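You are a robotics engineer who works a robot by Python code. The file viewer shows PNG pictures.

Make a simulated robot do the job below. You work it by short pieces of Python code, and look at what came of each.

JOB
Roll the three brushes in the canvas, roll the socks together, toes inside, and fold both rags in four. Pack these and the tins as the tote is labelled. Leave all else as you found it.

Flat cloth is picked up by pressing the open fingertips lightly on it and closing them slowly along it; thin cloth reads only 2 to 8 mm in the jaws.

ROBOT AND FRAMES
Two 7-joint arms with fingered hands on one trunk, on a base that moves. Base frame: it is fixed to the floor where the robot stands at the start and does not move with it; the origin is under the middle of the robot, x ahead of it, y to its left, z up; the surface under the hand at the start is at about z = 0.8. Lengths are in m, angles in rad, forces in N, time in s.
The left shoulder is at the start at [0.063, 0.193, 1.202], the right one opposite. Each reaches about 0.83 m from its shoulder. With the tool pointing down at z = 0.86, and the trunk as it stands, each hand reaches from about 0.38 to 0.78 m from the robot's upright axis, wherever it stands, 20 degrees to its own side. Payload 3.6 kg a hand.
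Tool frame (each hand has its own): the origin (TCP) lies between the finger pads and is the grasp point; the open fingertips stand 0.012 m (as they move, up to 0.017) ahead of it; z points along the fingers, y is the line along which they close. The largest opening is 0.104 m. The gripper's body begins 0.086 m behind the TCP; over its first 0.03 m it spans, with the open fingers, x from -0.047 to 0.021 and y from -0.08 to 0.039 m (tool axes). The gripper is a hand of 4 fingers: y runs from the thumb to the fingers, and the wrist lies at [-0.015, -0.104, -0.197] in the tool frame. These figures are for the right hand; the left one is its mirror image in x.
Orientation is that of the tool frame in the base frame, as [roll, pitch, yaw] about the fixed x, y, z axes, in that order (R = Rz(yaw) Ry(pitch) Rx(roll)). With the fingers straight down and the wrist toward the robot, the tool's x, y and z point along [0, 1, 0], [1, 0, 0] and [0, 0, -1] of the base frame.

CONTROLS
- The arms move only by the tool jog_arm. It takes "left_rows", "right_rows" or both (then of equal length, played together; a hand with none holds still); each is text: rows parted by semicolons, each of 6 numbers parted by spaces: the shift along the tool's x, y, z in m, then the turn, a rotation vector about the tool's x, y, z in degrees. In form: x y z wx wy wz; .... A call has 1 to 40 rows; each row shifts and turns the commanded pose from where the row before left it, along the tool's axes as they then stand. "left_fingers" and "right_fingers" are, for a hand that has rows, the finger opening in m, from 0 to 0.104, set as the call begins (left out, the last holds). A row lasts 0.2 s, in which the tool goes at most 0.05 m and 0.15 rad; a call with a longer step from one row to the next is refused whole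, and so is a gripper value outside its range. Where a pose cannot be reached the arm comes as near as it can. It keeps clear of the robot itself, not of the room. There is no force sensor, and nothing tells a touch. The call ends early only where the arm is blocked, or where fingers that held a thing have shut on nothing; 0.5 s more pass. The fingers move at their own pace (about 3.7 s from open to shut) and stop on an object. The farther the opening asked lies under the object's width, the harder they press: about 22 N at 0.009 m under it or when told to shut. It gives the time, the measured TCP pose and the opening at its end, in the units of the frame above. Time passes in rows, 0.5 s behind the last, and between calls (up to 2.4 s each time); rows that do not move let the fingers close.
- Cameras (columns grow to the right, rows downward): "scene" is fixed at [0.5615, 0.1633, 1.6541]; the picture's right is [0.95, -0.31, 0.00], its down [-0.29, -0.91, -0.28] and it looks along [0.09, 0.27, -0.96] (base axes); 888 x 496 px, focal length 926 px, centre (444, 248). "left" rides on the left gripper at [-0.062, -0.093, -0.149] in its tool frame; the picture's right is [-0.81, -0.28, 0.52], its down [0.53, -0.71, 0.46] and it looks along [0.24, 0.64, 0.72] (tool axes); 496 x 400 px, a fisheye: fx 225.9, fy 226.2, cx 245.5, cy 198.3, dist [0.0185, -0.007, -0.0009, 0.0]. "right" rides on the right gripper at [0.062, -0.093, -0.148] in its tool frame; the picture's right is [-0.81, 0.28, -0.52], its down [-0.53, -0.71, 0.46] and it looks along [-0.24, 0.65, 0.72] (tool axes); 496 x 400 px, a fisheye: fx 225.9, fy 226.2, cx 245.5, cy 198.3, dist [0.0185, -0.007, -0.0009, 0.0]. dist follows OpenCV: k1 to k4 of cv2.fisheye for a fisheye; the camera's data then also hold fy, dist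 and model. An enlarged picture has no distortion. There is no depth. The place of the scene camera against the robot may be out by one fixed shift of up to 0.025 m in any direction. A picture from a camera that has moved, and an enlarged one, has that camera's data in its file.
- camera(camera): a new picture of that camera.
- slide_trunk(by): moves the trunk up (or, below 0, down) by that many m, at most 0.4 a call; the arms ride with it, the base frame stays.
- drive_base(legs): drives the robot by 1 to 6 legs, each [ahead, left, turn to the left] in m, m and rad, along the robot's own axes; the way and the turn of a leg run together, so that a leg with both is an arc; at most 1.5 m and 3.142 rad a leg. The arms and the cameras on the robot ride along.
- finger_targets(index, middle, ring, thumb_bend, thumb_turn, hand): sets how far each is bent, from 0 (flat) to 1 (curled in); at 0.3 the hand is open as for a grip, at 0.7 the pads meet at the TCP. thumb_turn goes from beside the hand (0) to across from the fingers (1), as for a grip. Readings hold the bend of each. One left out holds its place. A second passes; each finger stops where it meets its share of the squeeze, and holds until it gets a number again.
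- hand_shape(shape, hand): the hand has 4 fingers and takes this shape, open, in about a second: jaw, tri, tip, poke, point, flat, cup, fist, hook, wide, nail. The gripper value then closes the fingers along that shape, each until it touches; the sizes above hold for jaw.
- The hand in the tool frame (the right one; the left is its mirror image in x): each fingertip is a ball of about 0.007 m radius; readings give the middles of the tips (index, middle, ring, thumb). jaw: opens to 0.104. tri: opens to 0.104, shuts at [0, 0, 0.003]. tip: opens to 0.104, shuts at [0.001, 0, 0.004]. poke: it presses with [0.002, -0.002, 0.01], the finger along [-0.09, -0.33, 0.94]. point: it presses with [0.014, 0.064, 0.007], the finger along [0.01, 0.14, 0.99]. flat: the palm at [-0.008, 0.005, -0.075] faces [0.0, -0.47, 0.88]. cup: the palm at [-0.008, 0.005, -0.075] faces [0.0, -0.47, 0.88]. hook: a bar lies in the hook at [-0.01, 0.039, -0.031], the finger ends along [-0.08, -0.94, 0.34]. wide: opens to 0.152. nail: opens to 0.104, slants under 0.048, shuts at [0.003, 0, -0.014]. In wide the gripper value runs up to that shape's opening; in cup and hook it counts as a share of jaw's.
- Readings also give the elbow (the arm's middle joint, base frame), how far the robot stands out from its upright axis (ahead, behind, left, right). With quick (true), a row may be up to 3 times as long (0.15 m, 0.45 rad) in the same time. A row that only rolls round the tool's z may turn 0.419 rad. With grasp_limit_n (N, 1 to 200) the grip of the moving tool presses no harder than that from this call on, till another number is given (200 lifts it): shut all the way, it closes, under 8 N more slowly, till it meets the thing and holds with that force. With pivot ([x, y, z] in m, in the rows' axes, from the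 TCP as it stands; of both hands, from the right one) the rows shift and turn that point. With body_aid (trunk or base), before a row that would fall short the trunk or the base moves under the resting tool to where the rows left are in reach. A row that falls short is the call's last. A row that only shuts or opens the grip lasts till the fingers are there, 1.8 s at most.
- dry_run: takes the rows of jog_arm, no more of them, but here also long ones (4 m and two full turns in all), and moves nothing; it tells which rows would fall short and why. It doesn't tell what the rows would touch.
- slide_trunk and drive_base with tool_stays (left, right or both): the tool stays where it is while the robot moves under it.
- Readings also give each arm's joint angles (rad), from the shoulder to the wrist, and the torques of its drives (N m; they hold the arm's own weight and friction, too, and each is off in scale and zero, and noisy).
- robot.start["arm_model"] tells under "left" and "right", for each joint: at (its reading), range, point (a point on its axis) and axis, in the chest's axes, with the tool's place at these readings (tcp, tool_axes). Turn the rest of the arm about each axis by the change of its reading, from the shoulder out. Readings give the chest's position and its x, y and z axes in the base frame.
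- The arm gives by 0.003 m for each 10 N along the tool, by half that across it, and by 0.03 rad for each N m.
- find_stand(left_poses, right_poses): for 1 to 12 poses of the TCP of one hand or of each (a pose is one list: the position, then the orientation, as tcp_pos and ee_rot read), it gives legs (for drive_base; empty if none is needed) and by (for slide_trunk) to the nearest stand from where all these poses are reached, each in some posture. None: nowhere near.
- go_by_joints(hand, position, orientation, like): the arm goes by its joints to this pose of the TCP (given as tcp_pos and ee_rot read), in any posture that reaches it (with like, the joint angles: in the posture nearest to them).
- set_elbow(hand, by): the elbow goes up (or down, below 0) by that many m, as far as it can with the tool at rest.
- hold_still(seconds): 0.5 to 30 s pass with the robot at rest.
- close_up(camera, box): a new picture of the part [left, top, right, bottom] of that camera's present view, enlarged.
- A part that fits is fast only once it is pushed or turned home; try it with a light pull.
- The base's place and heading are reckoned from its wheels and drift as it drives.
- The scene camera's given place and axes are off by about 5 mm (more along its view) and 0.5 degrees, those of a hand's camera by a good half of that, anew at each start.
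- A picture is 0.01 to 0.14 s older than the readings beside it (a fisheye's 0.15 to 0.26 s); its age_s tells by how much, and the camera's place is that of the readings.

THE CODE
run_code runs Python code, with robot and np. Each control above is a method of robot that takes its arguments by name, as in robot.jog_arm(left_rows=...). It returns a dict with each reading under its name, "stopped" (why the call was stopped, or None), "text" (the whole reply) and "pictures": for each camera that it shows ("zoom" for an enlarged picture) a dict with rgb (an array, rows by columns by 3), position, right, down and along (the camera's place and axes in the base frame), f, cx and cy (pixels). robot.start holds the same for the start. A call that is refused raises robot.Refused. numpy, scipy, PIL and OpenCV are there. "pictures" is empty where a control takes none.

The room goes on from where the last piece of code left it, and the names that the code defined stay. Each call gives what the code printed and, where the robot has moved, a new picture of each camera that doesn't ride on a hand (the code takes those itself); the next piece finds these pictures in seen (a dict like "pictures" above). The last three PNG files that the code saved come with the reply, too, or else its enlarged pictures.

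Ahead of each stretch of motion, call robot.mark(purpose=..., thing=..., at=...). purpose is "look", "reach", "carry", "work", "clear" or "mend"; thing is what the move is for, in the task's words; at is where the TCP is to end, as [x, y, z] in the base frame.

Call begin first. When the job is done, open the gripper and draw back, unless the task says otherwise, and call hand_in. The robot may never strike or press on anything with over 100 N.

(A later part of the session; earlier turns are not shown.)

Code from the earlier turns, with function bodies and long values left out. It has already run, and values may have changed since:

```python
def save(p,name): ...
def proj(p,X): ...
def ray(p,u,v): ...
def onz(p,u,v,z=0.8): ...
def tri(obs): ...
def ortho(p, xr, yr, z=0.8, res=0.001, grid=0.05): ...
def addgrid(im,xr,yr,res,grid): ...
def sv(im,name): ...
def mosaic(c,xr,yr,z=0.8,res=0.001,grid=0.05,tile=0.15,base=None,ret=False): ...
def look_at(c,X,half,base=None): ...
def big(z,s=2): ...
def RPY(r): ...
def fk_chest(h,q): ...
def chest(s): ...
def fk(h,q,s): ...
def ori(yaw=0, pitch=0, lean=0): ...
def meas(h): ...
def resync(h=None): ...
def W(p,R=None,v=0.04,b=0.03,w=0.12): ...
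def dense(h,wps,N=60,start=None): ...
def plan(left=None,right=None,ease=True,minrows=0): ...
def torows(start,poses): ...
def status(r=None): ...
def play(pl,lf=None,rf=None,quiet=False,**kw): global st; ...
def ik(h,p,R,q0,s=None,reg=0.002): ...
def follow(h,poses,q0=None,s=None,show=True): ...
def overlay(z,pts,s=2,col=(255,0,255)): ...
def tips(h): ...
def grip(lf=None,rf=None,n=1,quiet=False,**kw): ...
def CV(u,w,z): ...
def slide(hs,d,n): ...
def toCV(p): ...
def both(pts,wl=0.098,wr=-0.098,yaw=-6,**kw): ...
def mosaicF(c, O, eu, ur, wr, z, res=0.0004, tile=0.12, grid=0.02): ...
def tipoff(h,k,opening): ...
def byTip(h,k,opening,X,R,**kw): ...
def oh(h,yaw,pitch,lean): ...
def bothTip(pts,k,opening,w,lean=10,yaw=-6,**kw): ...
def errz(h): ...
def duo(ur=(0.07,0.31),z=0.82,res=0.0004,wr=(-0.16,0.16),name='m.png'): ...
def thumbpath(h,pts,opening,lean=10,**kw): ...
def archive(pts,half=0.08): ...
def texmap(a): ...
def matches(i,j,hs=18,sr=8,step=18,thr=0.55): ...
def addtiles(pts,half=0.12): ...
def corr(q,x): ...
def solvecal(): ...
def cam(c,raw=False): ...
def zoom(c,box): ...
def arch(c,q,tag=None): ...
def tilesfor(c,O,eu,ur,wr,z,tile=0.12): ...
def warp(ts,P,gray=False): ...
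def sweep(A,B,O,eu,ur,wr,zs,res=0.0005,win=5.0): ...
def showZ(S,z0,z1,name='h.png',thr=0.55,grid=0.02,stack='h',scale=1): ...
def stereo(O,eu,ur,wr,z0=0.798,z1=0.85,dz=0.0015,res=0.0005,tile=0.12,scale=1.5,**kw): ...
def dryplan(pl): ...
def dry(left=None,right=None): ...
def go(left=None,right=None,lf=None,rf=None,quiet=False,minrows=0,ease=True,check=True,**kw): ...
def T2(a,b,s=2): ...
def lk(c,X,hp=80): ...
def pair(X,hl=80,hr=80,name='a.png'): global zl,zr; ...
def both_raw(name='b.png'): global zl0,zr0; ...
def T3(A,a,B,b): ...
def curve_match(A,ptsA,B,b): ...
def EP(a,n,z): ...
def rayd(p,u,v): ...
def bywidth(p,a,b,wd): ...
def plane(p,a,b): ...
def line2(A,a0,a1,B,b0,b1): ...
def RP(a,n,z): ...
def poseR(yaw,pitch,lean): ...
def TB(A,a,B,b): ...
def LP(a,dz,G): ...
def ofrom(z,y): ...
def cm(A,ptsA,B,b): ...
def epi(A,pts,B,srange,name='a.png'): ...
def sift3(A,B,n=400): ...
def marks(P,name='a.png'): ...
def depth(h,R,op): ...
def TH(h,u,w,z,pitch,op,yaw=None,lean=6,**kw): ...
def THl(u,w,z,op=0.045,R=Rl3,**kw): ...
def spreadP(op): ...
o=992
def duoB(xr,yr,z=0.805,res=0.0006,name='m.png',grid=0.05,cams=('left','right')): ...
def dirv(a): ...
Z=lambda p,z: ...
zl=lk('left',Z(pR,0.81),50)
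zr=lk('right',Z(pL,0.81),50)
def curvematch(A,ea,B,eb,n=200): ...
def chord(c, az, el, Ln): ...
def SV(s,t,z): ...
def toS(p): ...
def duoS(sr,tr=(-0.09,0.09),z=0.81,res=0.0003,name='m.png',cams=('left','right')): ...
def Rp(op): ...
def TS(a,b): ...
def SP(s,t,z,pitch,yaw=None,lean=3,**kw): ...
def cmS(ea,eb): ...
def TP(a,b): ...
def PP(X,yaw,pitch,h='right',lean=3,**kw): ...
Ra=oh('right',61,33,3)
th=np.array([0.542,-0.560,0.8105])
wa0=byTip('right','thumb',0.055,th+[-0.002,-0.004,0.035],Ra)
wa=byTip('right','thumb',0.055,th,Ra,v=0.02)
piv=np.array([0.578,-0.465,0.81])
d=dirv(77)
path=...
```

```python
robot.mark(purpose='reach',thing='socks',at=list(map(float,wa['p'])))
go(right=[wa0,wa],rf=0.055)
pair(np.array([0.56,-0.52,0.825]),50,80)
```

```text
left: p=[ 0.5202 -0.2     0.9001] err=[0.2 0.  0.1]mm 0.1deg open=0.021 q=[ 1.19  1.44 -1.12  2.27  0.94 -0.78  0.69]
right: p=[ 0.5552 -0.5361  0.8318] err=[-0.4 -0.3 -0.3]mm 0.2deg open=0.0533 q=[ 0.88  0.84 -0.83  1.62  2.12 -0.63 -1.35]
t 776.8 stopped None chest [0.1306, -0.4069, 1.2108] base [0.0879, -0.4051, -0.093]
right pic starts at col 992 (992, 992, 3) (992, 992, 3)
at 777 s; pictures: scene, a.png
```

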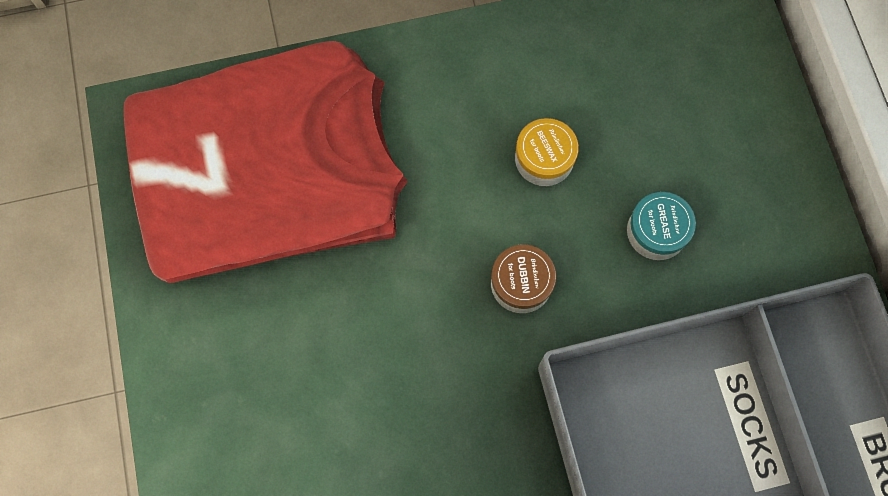

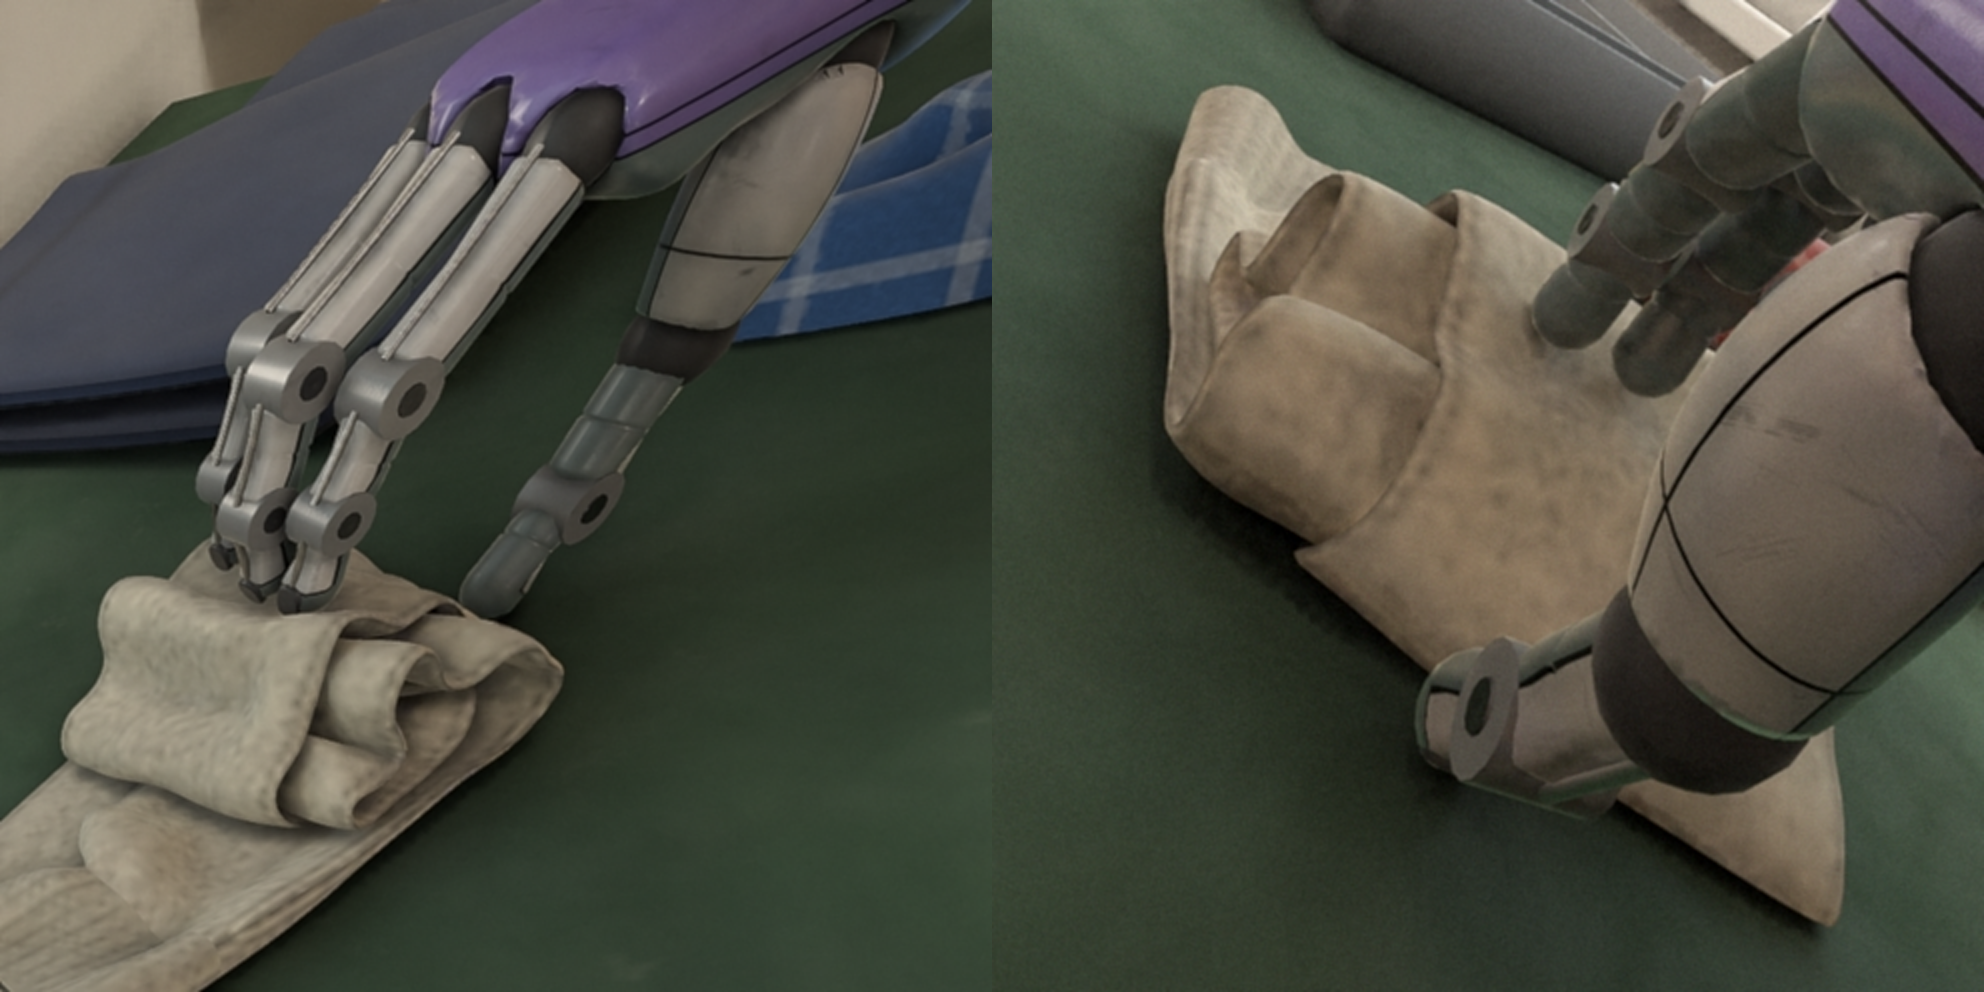

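```python
robot.mark(purpose='work',thing='socks',at=[0.565,-0.518,0.822])
pl=[]
n=10
for i in range(1,n+1):
    op=max(0.003,0.0533-0.028*0.2*i)
    f=(0.0533-op)/0.0503
    X=th+0.042*f*dirv(61)+[0,0,0.005*max(0,f-0.5)*2]
    w=byTip('right','thumb',op,X,Ra)
    pl.append((w['p'],Ra))
pl+=[pl[-1]]
play({'right':pl},rf=0.0,grasp_limit_n=15)
pair(np.array([0.56,-0.51,0.825]),50,80)
```

```text
left: p=[ 0.5201 -0.2     0.9   ] err=[0.1 0.  0. ]mm 0.1deg open=0.021 q=[ 1.19  1.44 -1.12  2.27  0.94 -0.78  0.69]
right: p=[ 0.5659 -0.5189  0.8239] err=[ 0.5 -0.7  1. ]mm 0.2deg open=0.0 q=[ 0.91  0.78 -0.86  1.58  2.08 -0.62 -1.33]
t 779.4 stopped None chest [0.1306, -0.4069, 1.2108] base [0.0879, -0.405, -0.093]
right pic starts at col 992 (992, 992, 3) (992, 992, 3)
at 780 s; pictures: scene, a.png
```

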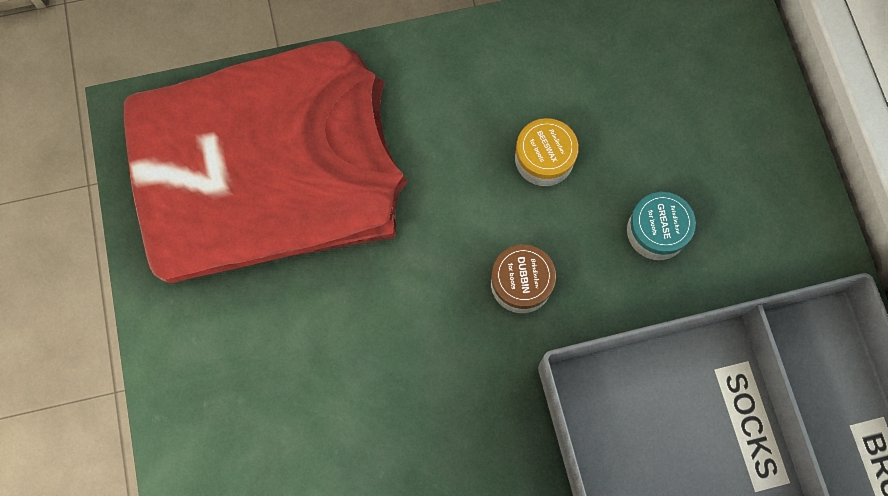

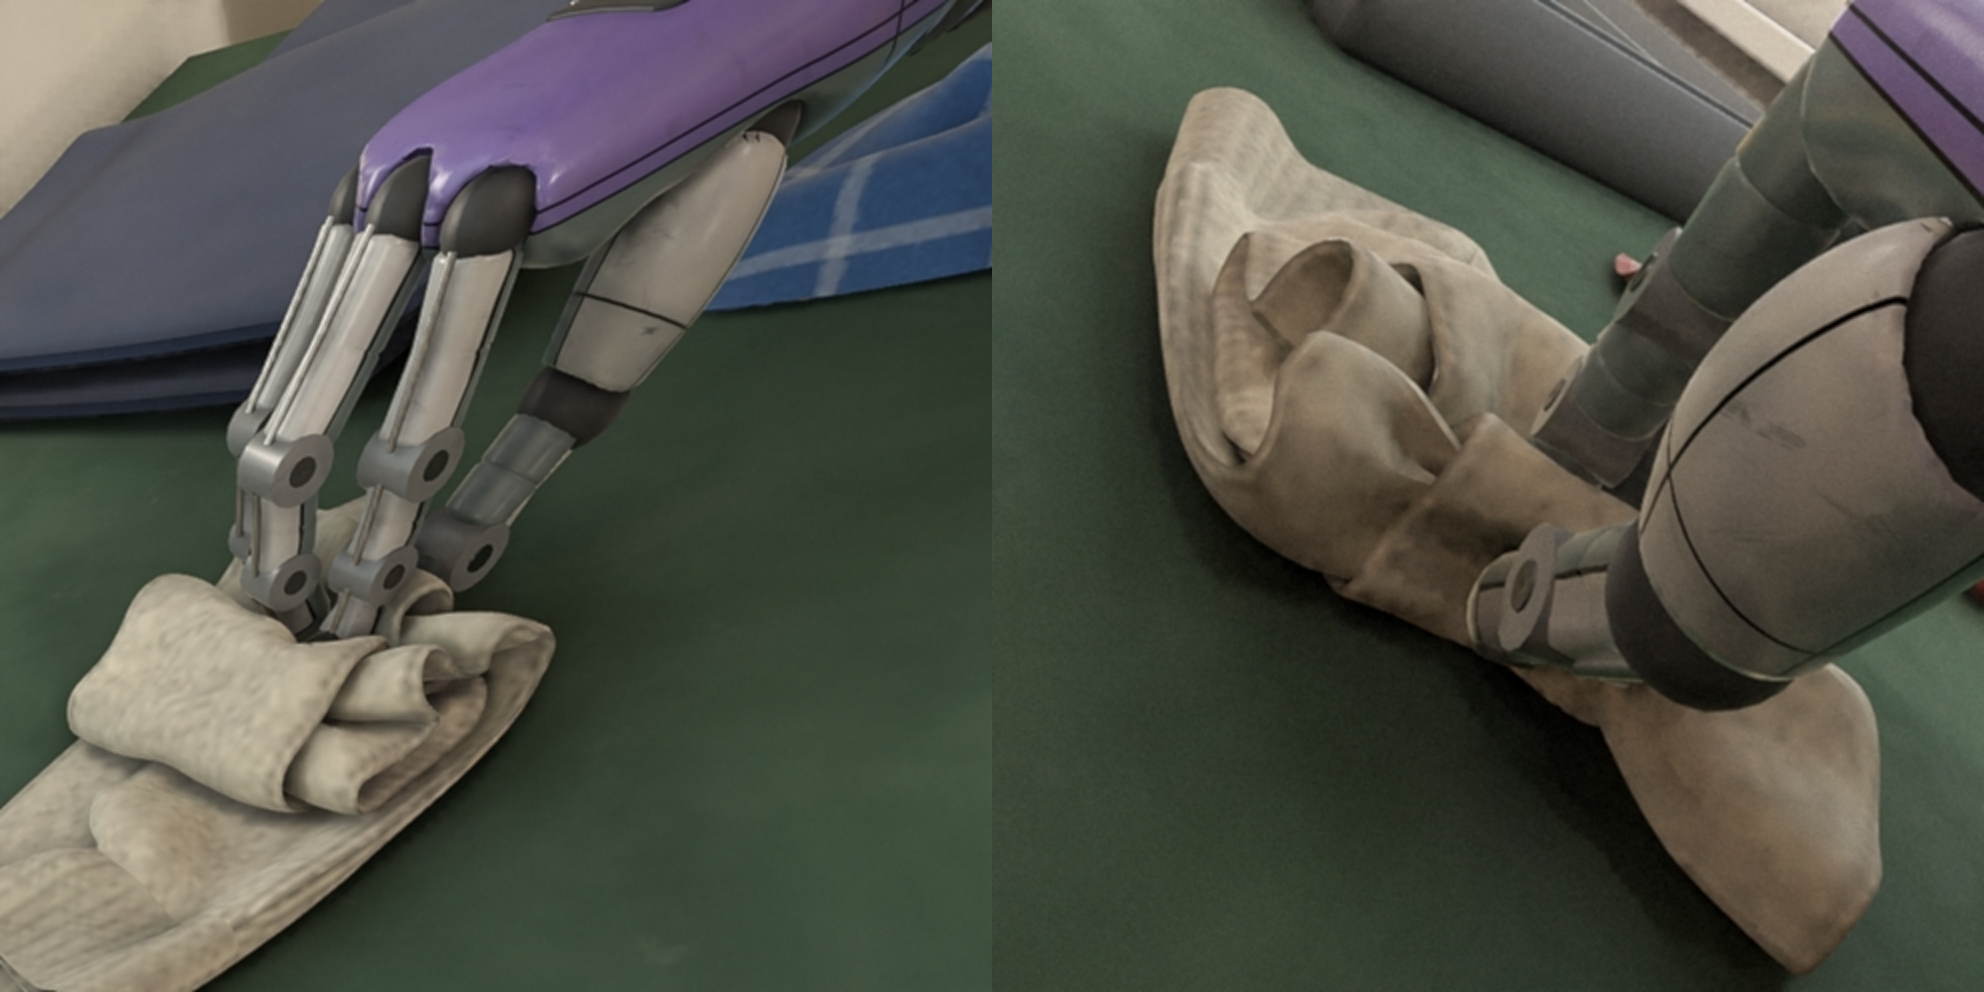

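```python
robot.mark(purpose='work',thing='socks',at=[0.58,-0.455,0.868])
def arc(a,r=0.054): 
    a=np.radians(a); return piv-r*np.cos(a)*d+[0,0,0.003+r*np.sin(a)]
try:
    go(right=[PP(arc(35),65,12,v=0.015),PP(arc(65),72,-15,v=0.015),PP(arc(100),80,-40,v=0.015)])
except Exception as e: print(e)
pair(np.array([0.575,-0.46,0.835]),50,80)
```

```text
left: p=[ 0.5203 -0.2001  0.9001] err=[ 0.3 -0.1  0.1]mm 0.1deg open=0.021 q=[ 1.19  1.44 -1.12  2.27  0.94 -0.78  0.69]
right: p=[ 0.5803 -0.4545  0.8691] err=[-0.4 -0.8  0.2]mm 0.3deg open=0.0 q=[ 1.77  0.12 -1.58  1.18  1.38 -1.51 -0.38]
t 782.7 stopped None chest [0.1307, -0.407, 1.2109] base [0.0879, -0.4051, -0.093]
right pic starts at col 992 (992, 992, 3) (992, 992, 3)
at 783 s; pictures: scene, a.png
```

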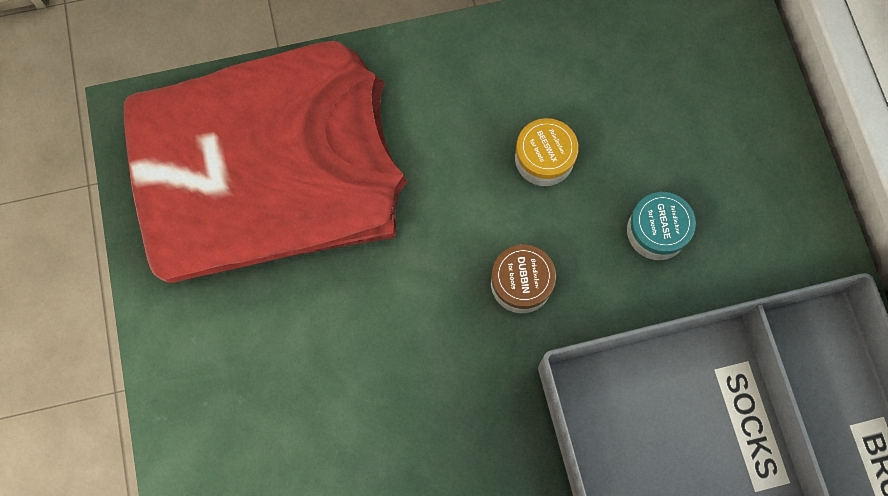

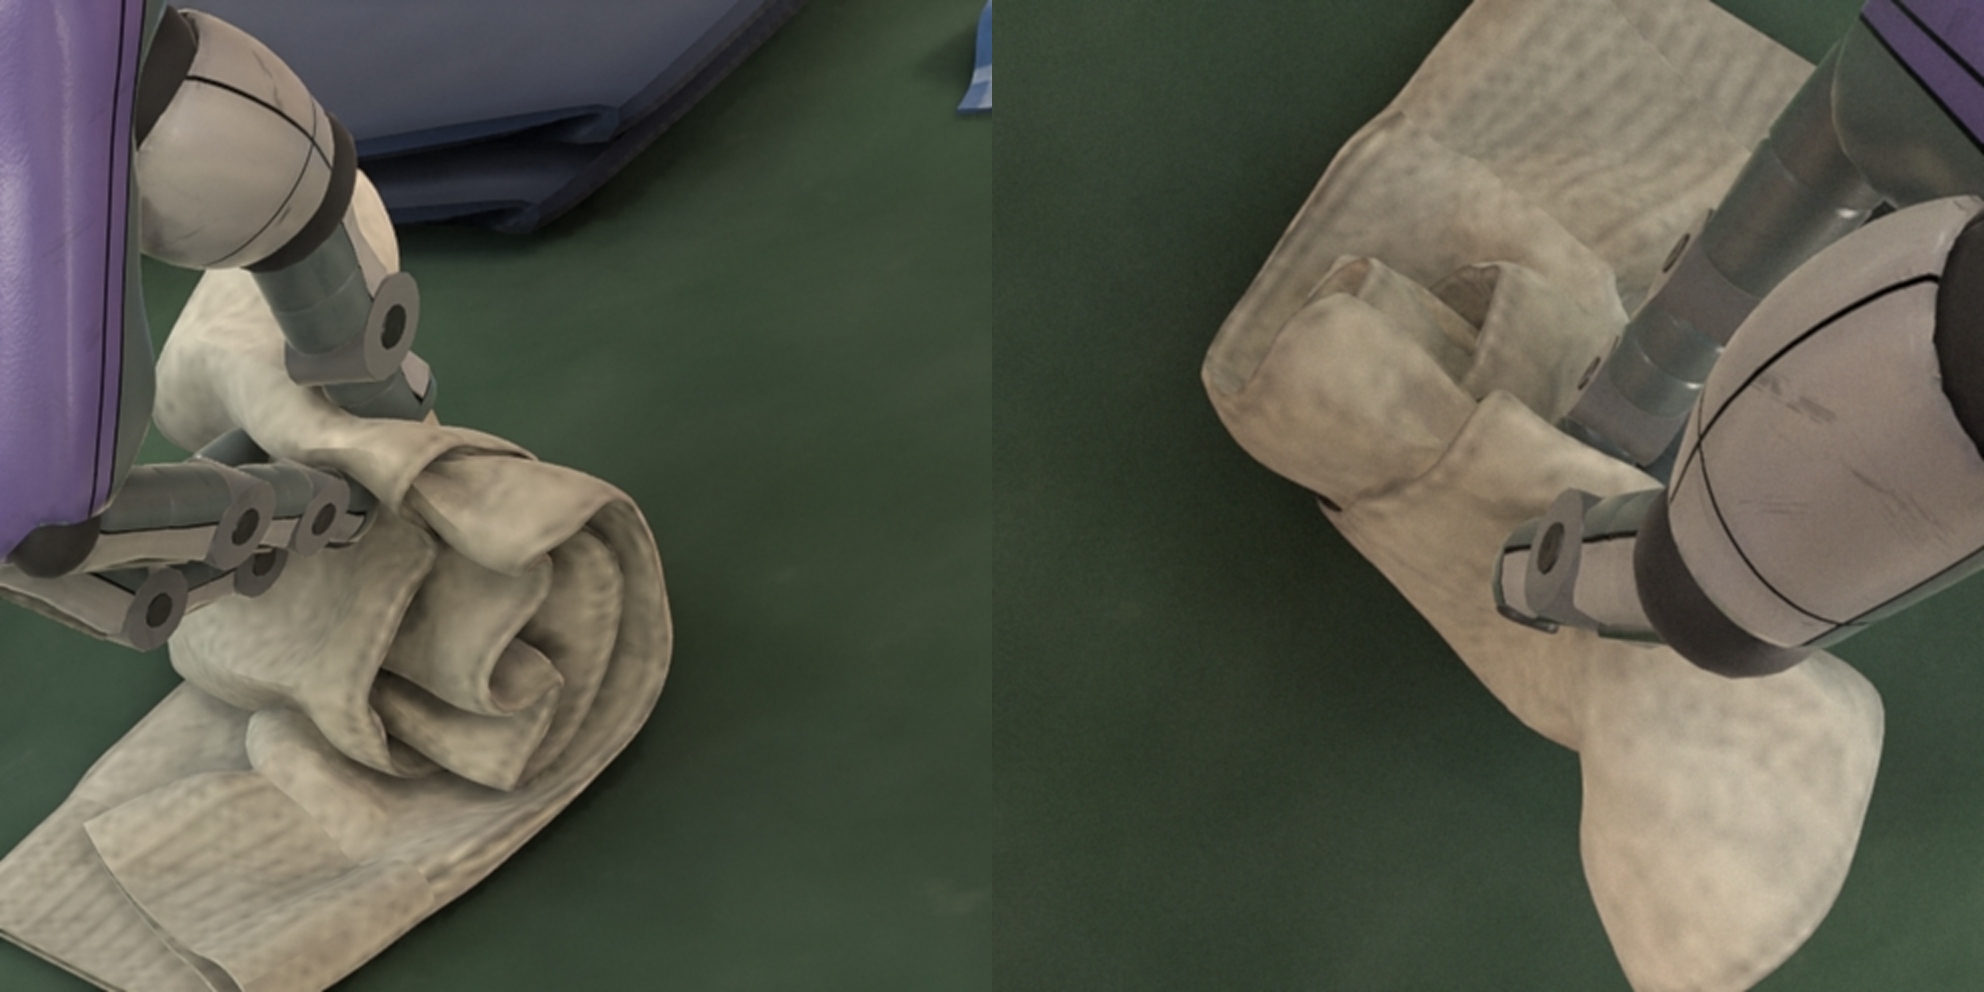

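```python
robot.mark(purpose='work',thing='socks',at=[0.595,-0.39,0.848])
try:
    go(right=[PP(piv+0.045*d+[0,0,0.052],86,-48,v=0.015),PP(piv+0.075*d+[0,0,0.034],90,-51,v=0.015)])
except Exception as e: print(e)
pair(np.array([0.585,-0.42,0.835]),55,80)
```

```text
left: p=[ 0.5203 -0.2001  0.9001] err=[ 0.3 -0.1  0.1]mm 0.1deg open=0.021 q=[ 1.19  1.44 -1.12  2.27  0.94 -0.78  0.69]
right: p=[ 0.5948 -0.3897  0.846 ] err=[-0.3 -0.5 -0.2]mm 0.3deg open=0.0 q=[ 1.72 -0.35 -1.67  0.56  1.31 -1.55 -0.67]
t 785.2 stopped None chest [0.1307, -0.407, 1.2109] base [0.0879, -0.4051, -0.093]
right pic starts at col 992 (992, 992, 3) (992, 992, 3)
at 786 s; pictures: scene, a.png
```

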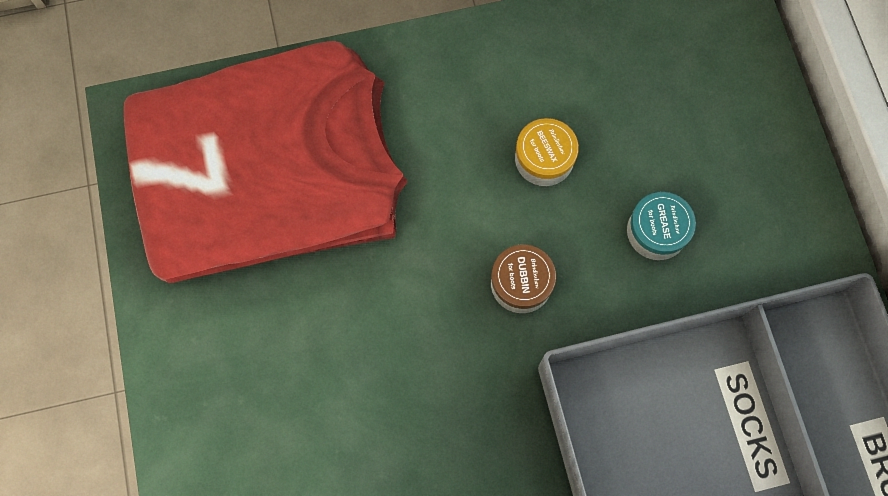

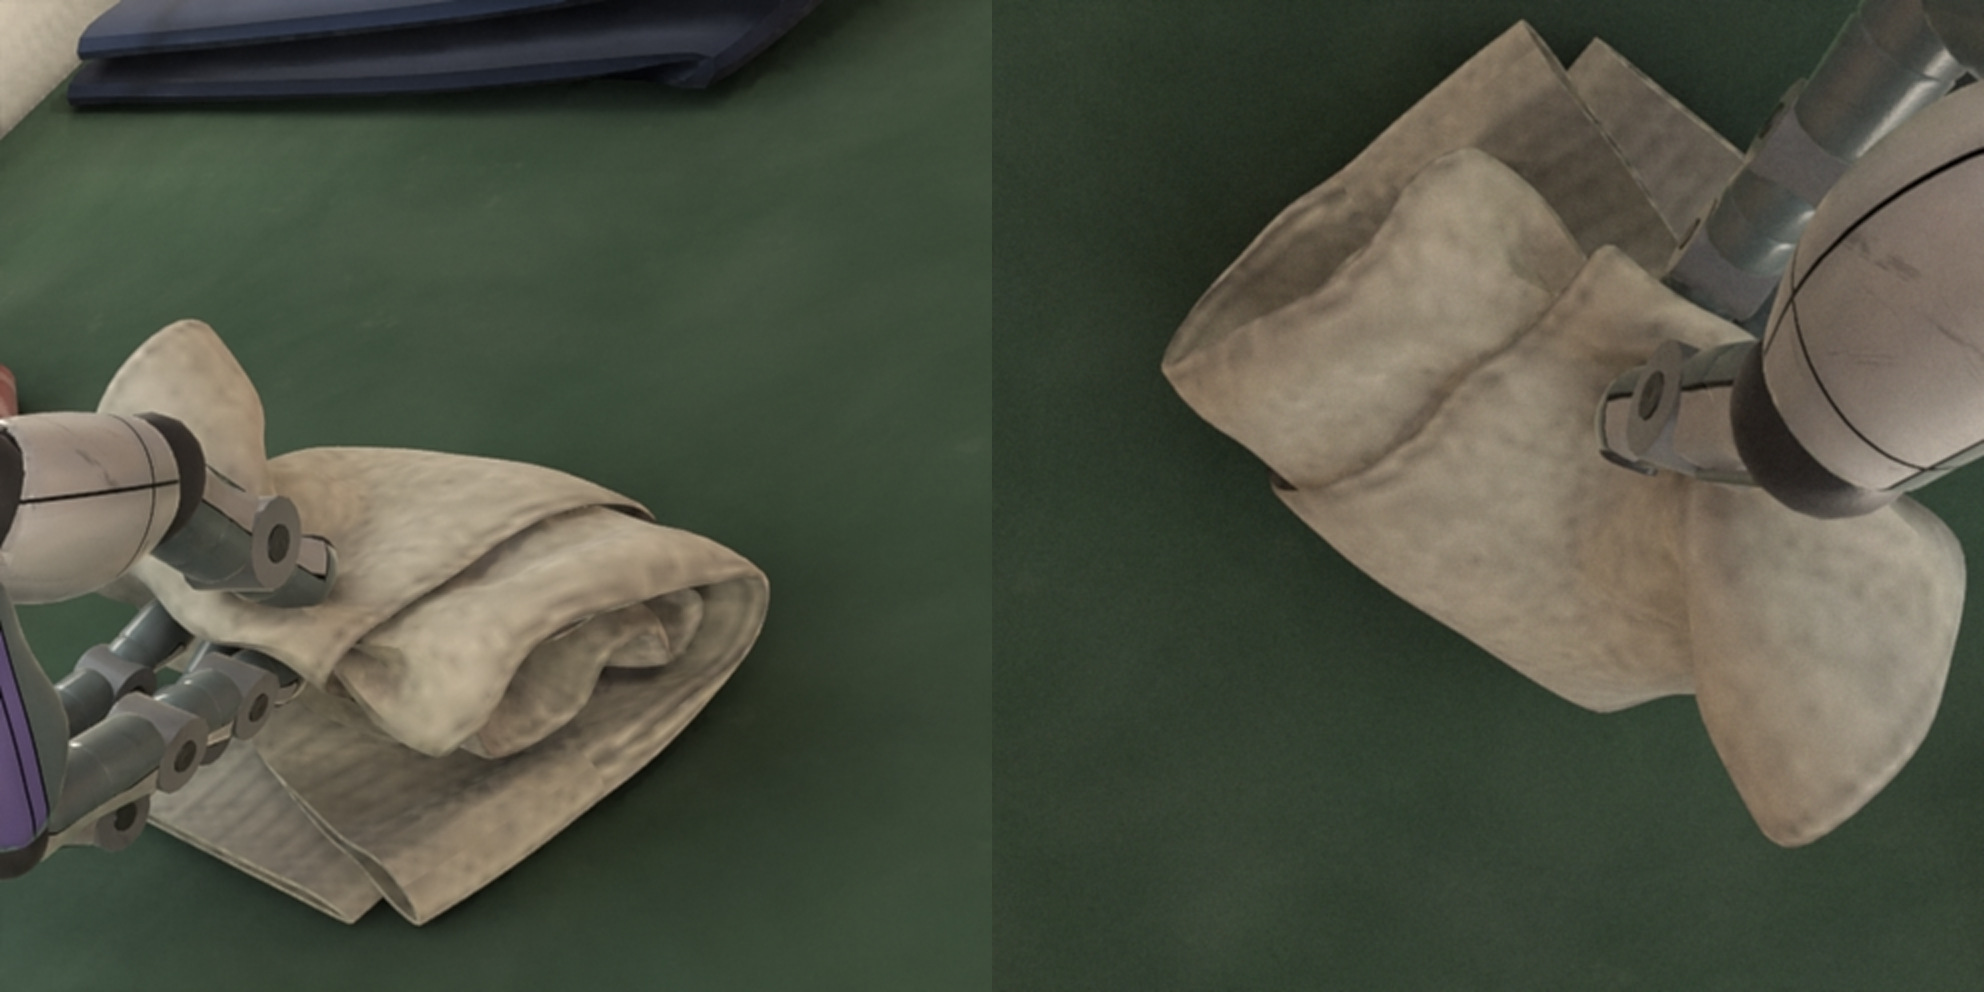

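```python
P=piv+0.078*d+[0,0,0.028]
w1=PP(P,90,-49,v=0.01)
w2=PP(P+0.022*dirv(90)+[0,0,0.016],90,-38,v=0.015)
w3=PP(P+0.03*dirv(90)+[0,0,0.07],88,-15)
w4=PP([0.60,-0.44,0.925],80,20)
print(dry(None,[w1,w2,w3,w4]))
robot.mark(purpose='work',thing='socks',at=list(map(float,w1['p'])))
try:
    go(right=[w1],quiet=True)
    robot.mark(purpose='clear',thing='socks',at=list(map(float,w4['p'])))
    grip(rf=0.02,quiet=True)
except Exception as e: print(e)
go(right=[w2,w3,w4],rf=0.02)
pair(np.array([0.585,-0.41,0.825]),55,80)
```

```text
True
left: p=[ 0.5203 -0.1998  0.9001] err=[0.3 0.2 0.1]mm 0.1deg open=0.021 q=[ 1.19  1.44 -1.12  2.27  0.94 -0.78  0.69]
right: p=[ 0.6    -0.4418  0.9289] err=[ 0.  -0.6  0.6]mm 0.1deg open=0.0195 q=[ 1.41  0.56 -1.04  1.48  1.83 -1.02 -0.91]
t 791.5 stopped None chest [0.1308, -0.4068, 1.2106] base [0.0879, -0.405, -0.093]
right pic starts at col 992 (992, 992, 3) (992, 992, 3)
at 792 s; pictures: scene, a.png
```

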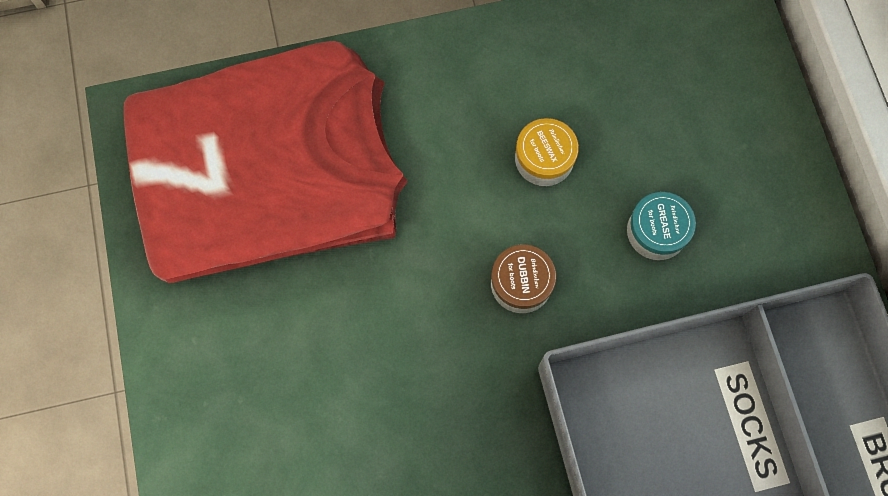

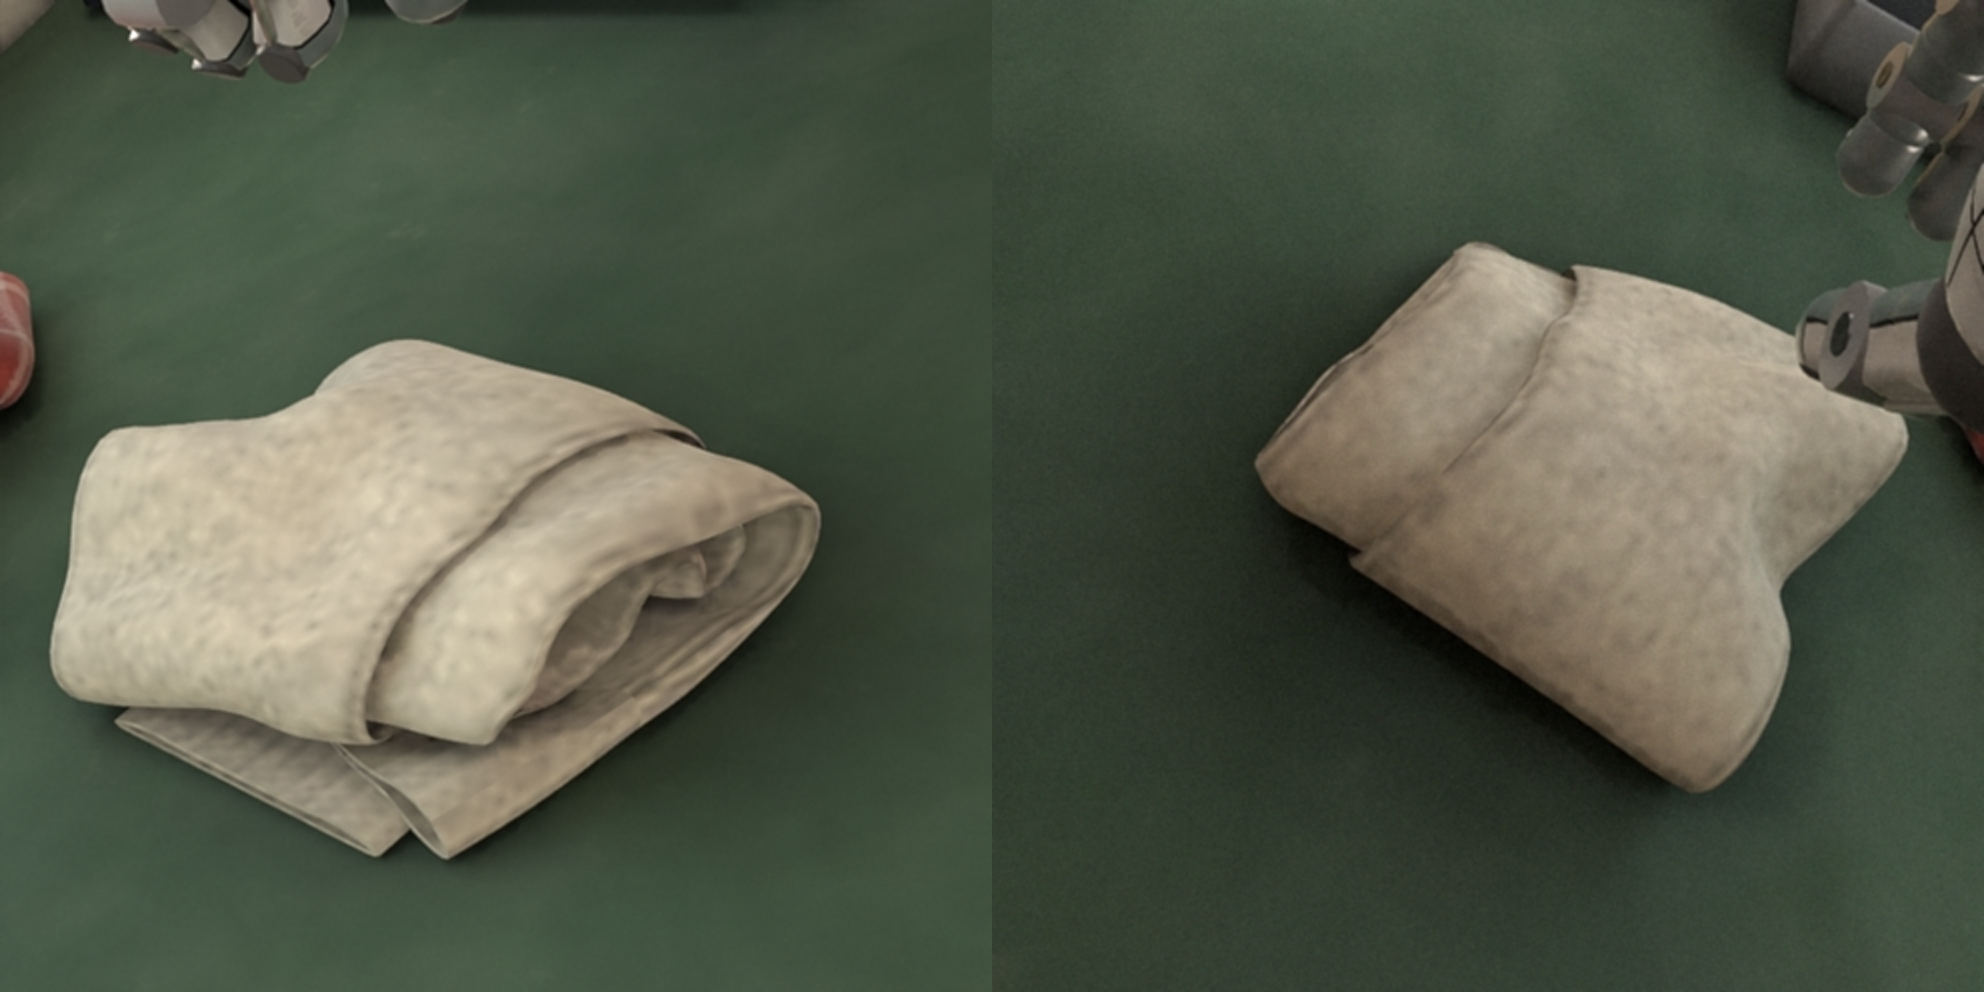

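```python
for nm,a,b in [('rearL',(815,505),(1258,465)),('frontL inner',(500,735),(1470,245)),('frontL outer',(368,700),(1575,268)),('frontR top',(105,438),(1905,430)),('rearR',(405,342),(1770,700))]:
    r=TS(a,b); print(nm,SV(*r[0]).round(4),r[1])
duoB((0.49,0.70),(-0.52,-0.30),0.835,0.00025,grid=0.02)
```

```text
rearL [ 0.5237 -0.4506  0.8257] 0.0008
frontL inner [ 0.5451 -0.3821  0.8263] 0.001
frontL outer [ 0.5721 -0.3798  0.8289] 0.0012
frontR top [ 0.6614 -0.4128  0.8516] 0.0007
rearR [ 0.6311 -0.4765  0.8324] 0.0036
at 792 s; pictures: m.png
```

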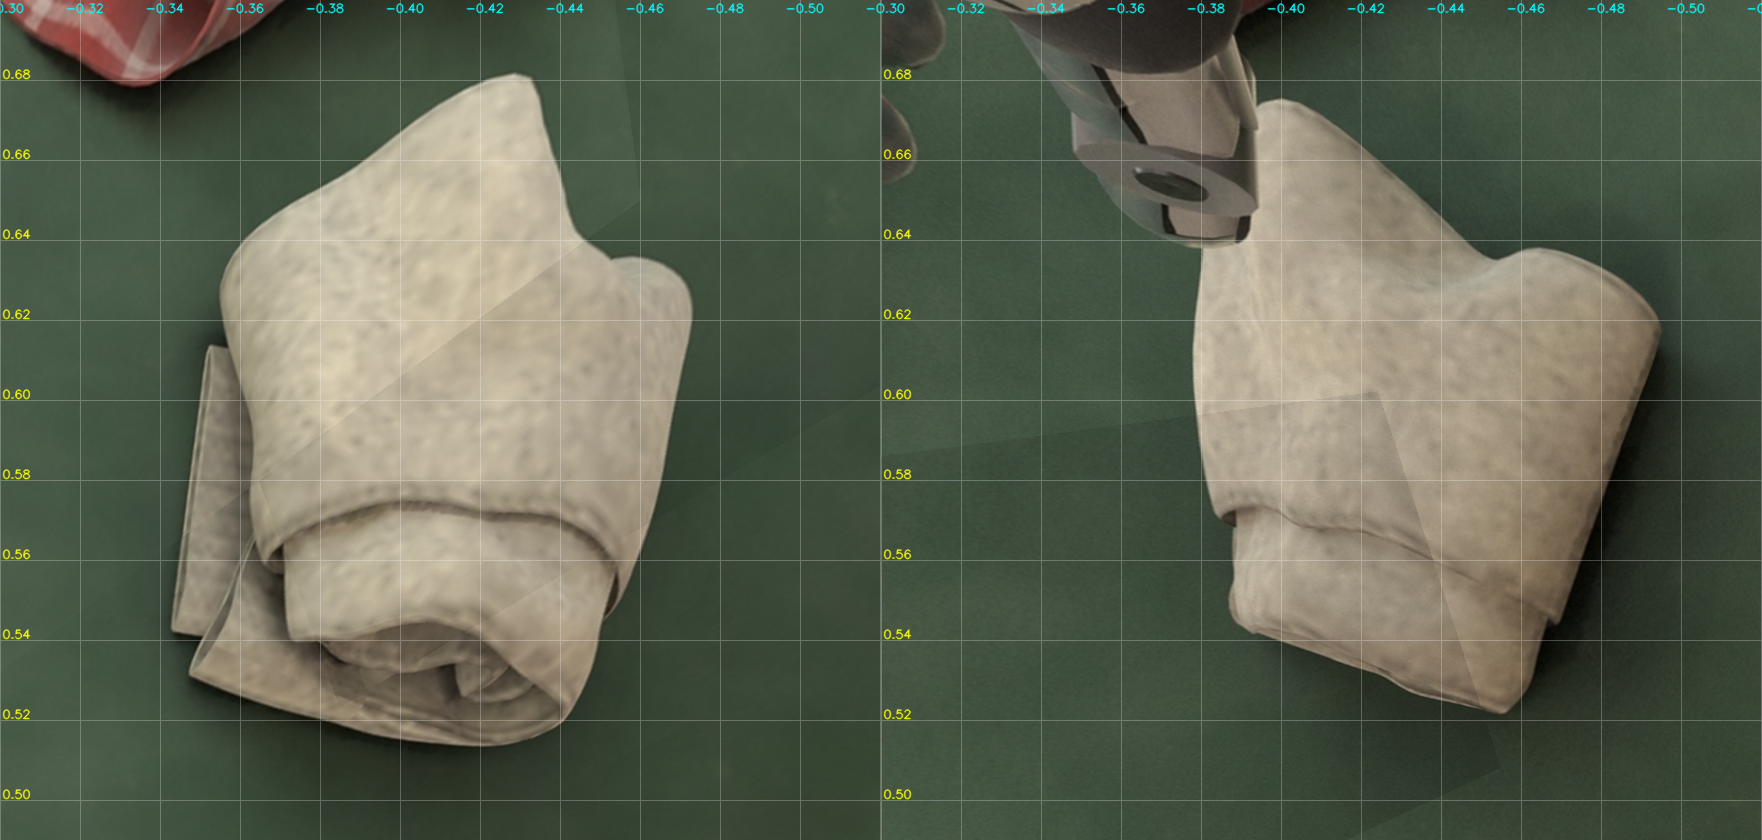

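```python
both_raw()
pair(np.array([0.79,-0.42,0.815]),50,60)
```

```text
right pic starts at col 992 (992, 992, 3) (992, 992, 3)
at 792 s; pictures: b.png, a.png
```

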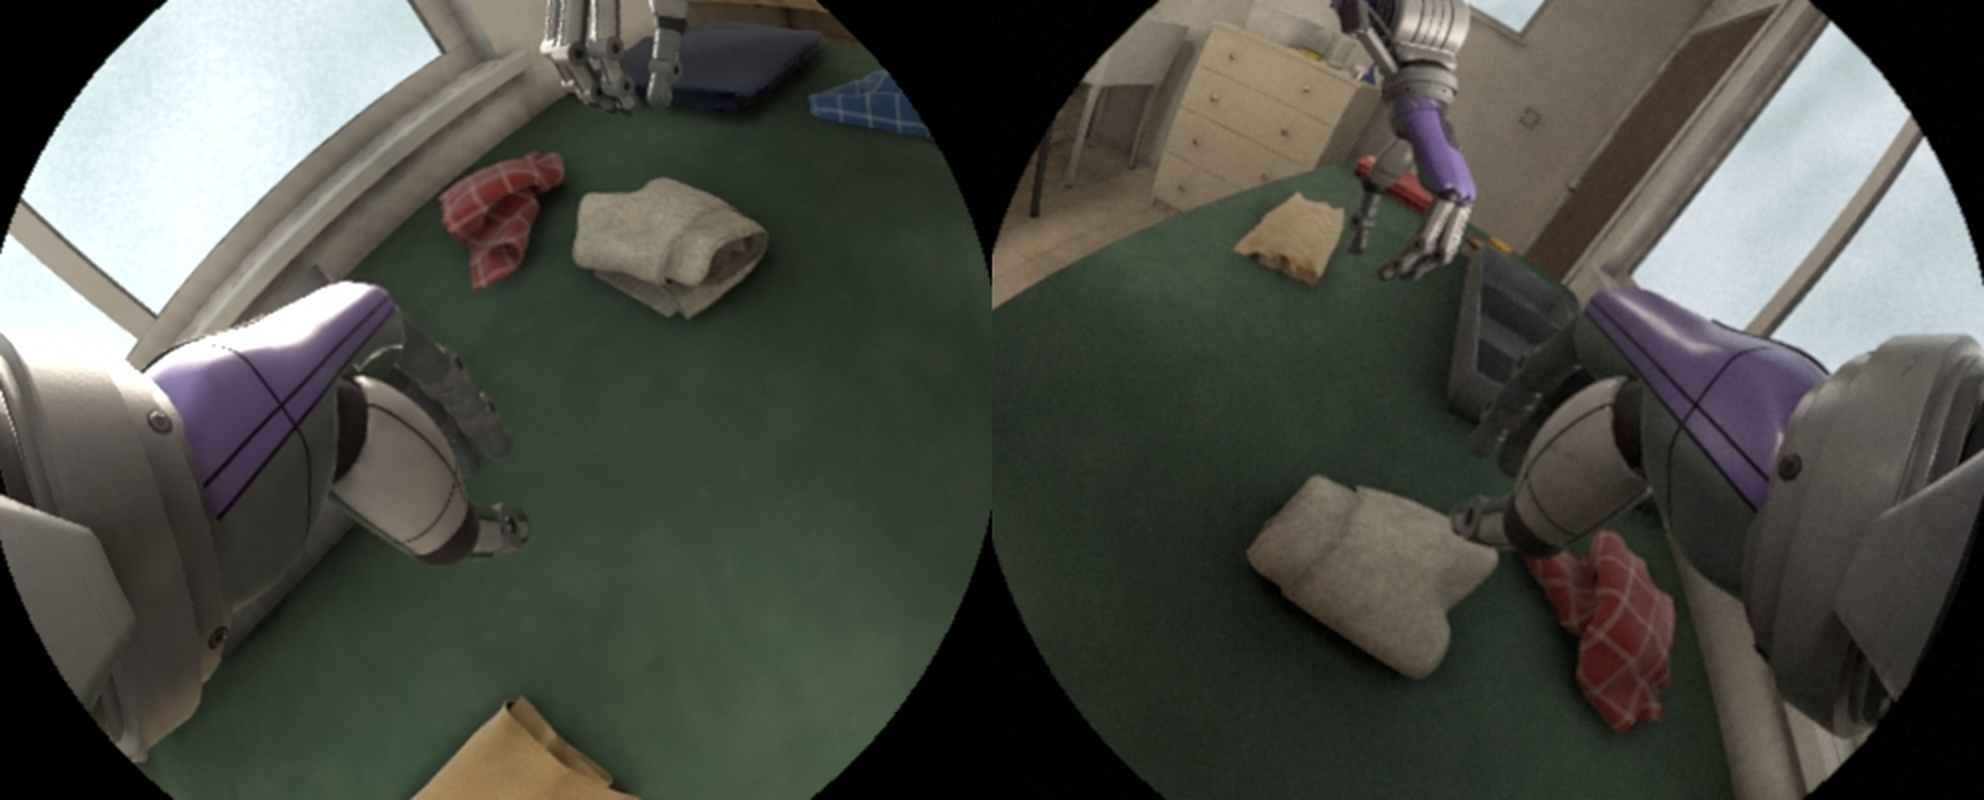

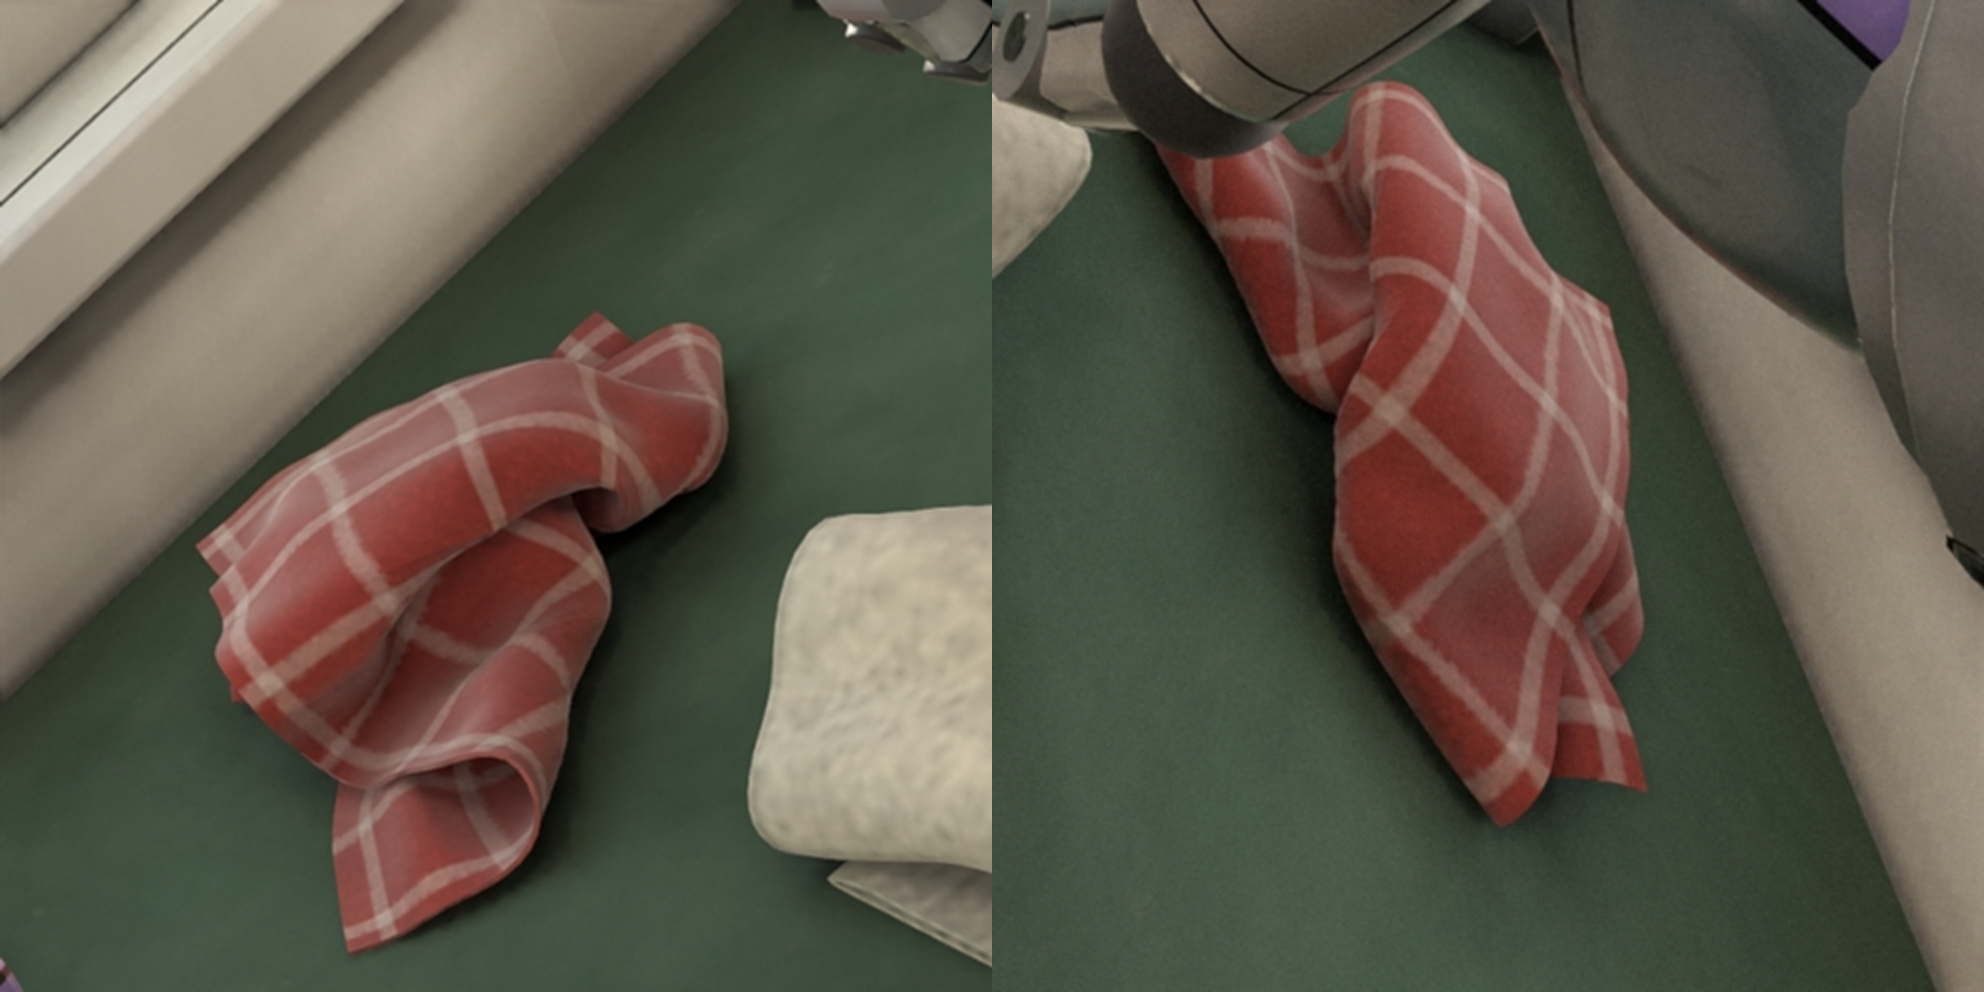

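```python
def TBs(a,b):
    r=TS(a,b); return SV(*r[0]).round(4),r[1]
print('R2',TBs((197,545),(1608,305)))
print('R3',TBs((597,312),(1647,792)))
print('R1',onz(zl,348/2,952/2,0.803).round(4), onz(zl,385/2,920/2,0.803).round(4), onz(zl,365/2,830/2,0.803).round(4), onz(zl,500/2,860/2,0.805).round(4))
P1=TBs((340,512),(1470,212));P2=TBs((467,437),(1455,300));P3=TBs((607,437),(1390,412));P4=TBs((322,470),(1555,290))
print(P1,P2,P3,P4)
duoB((0.66,0.92),(-0.56,-0.28),0.82,0.0003,grid=0.02)
```

```text
R2 (array([ 0.8731, -0.3894,  0.8346]), 0.0006)
R3 (array([ 0.8276, -0.5056,  0.8211]), 0.0004)
R1 [ 0.7412 -0.3141  0.803 ] [ 0.7391 -0.3254  0.803 ] [ 0.7692 -0.3452  0.803 ] [ 0.7203 -0.3498  0.805 ]
(array([ 0.7918, -0.392 ,  0.8541]), 0.0003) (array([ 0.774 , -0.4209,  0.8533]), 0.0) (array([ 0.7575, -0.4447,  0.8367]), 0.0001) (array([ 0.8193, -0.4065,  0.8516]), 0.0014)
at 792 s; pictures: m.png
```

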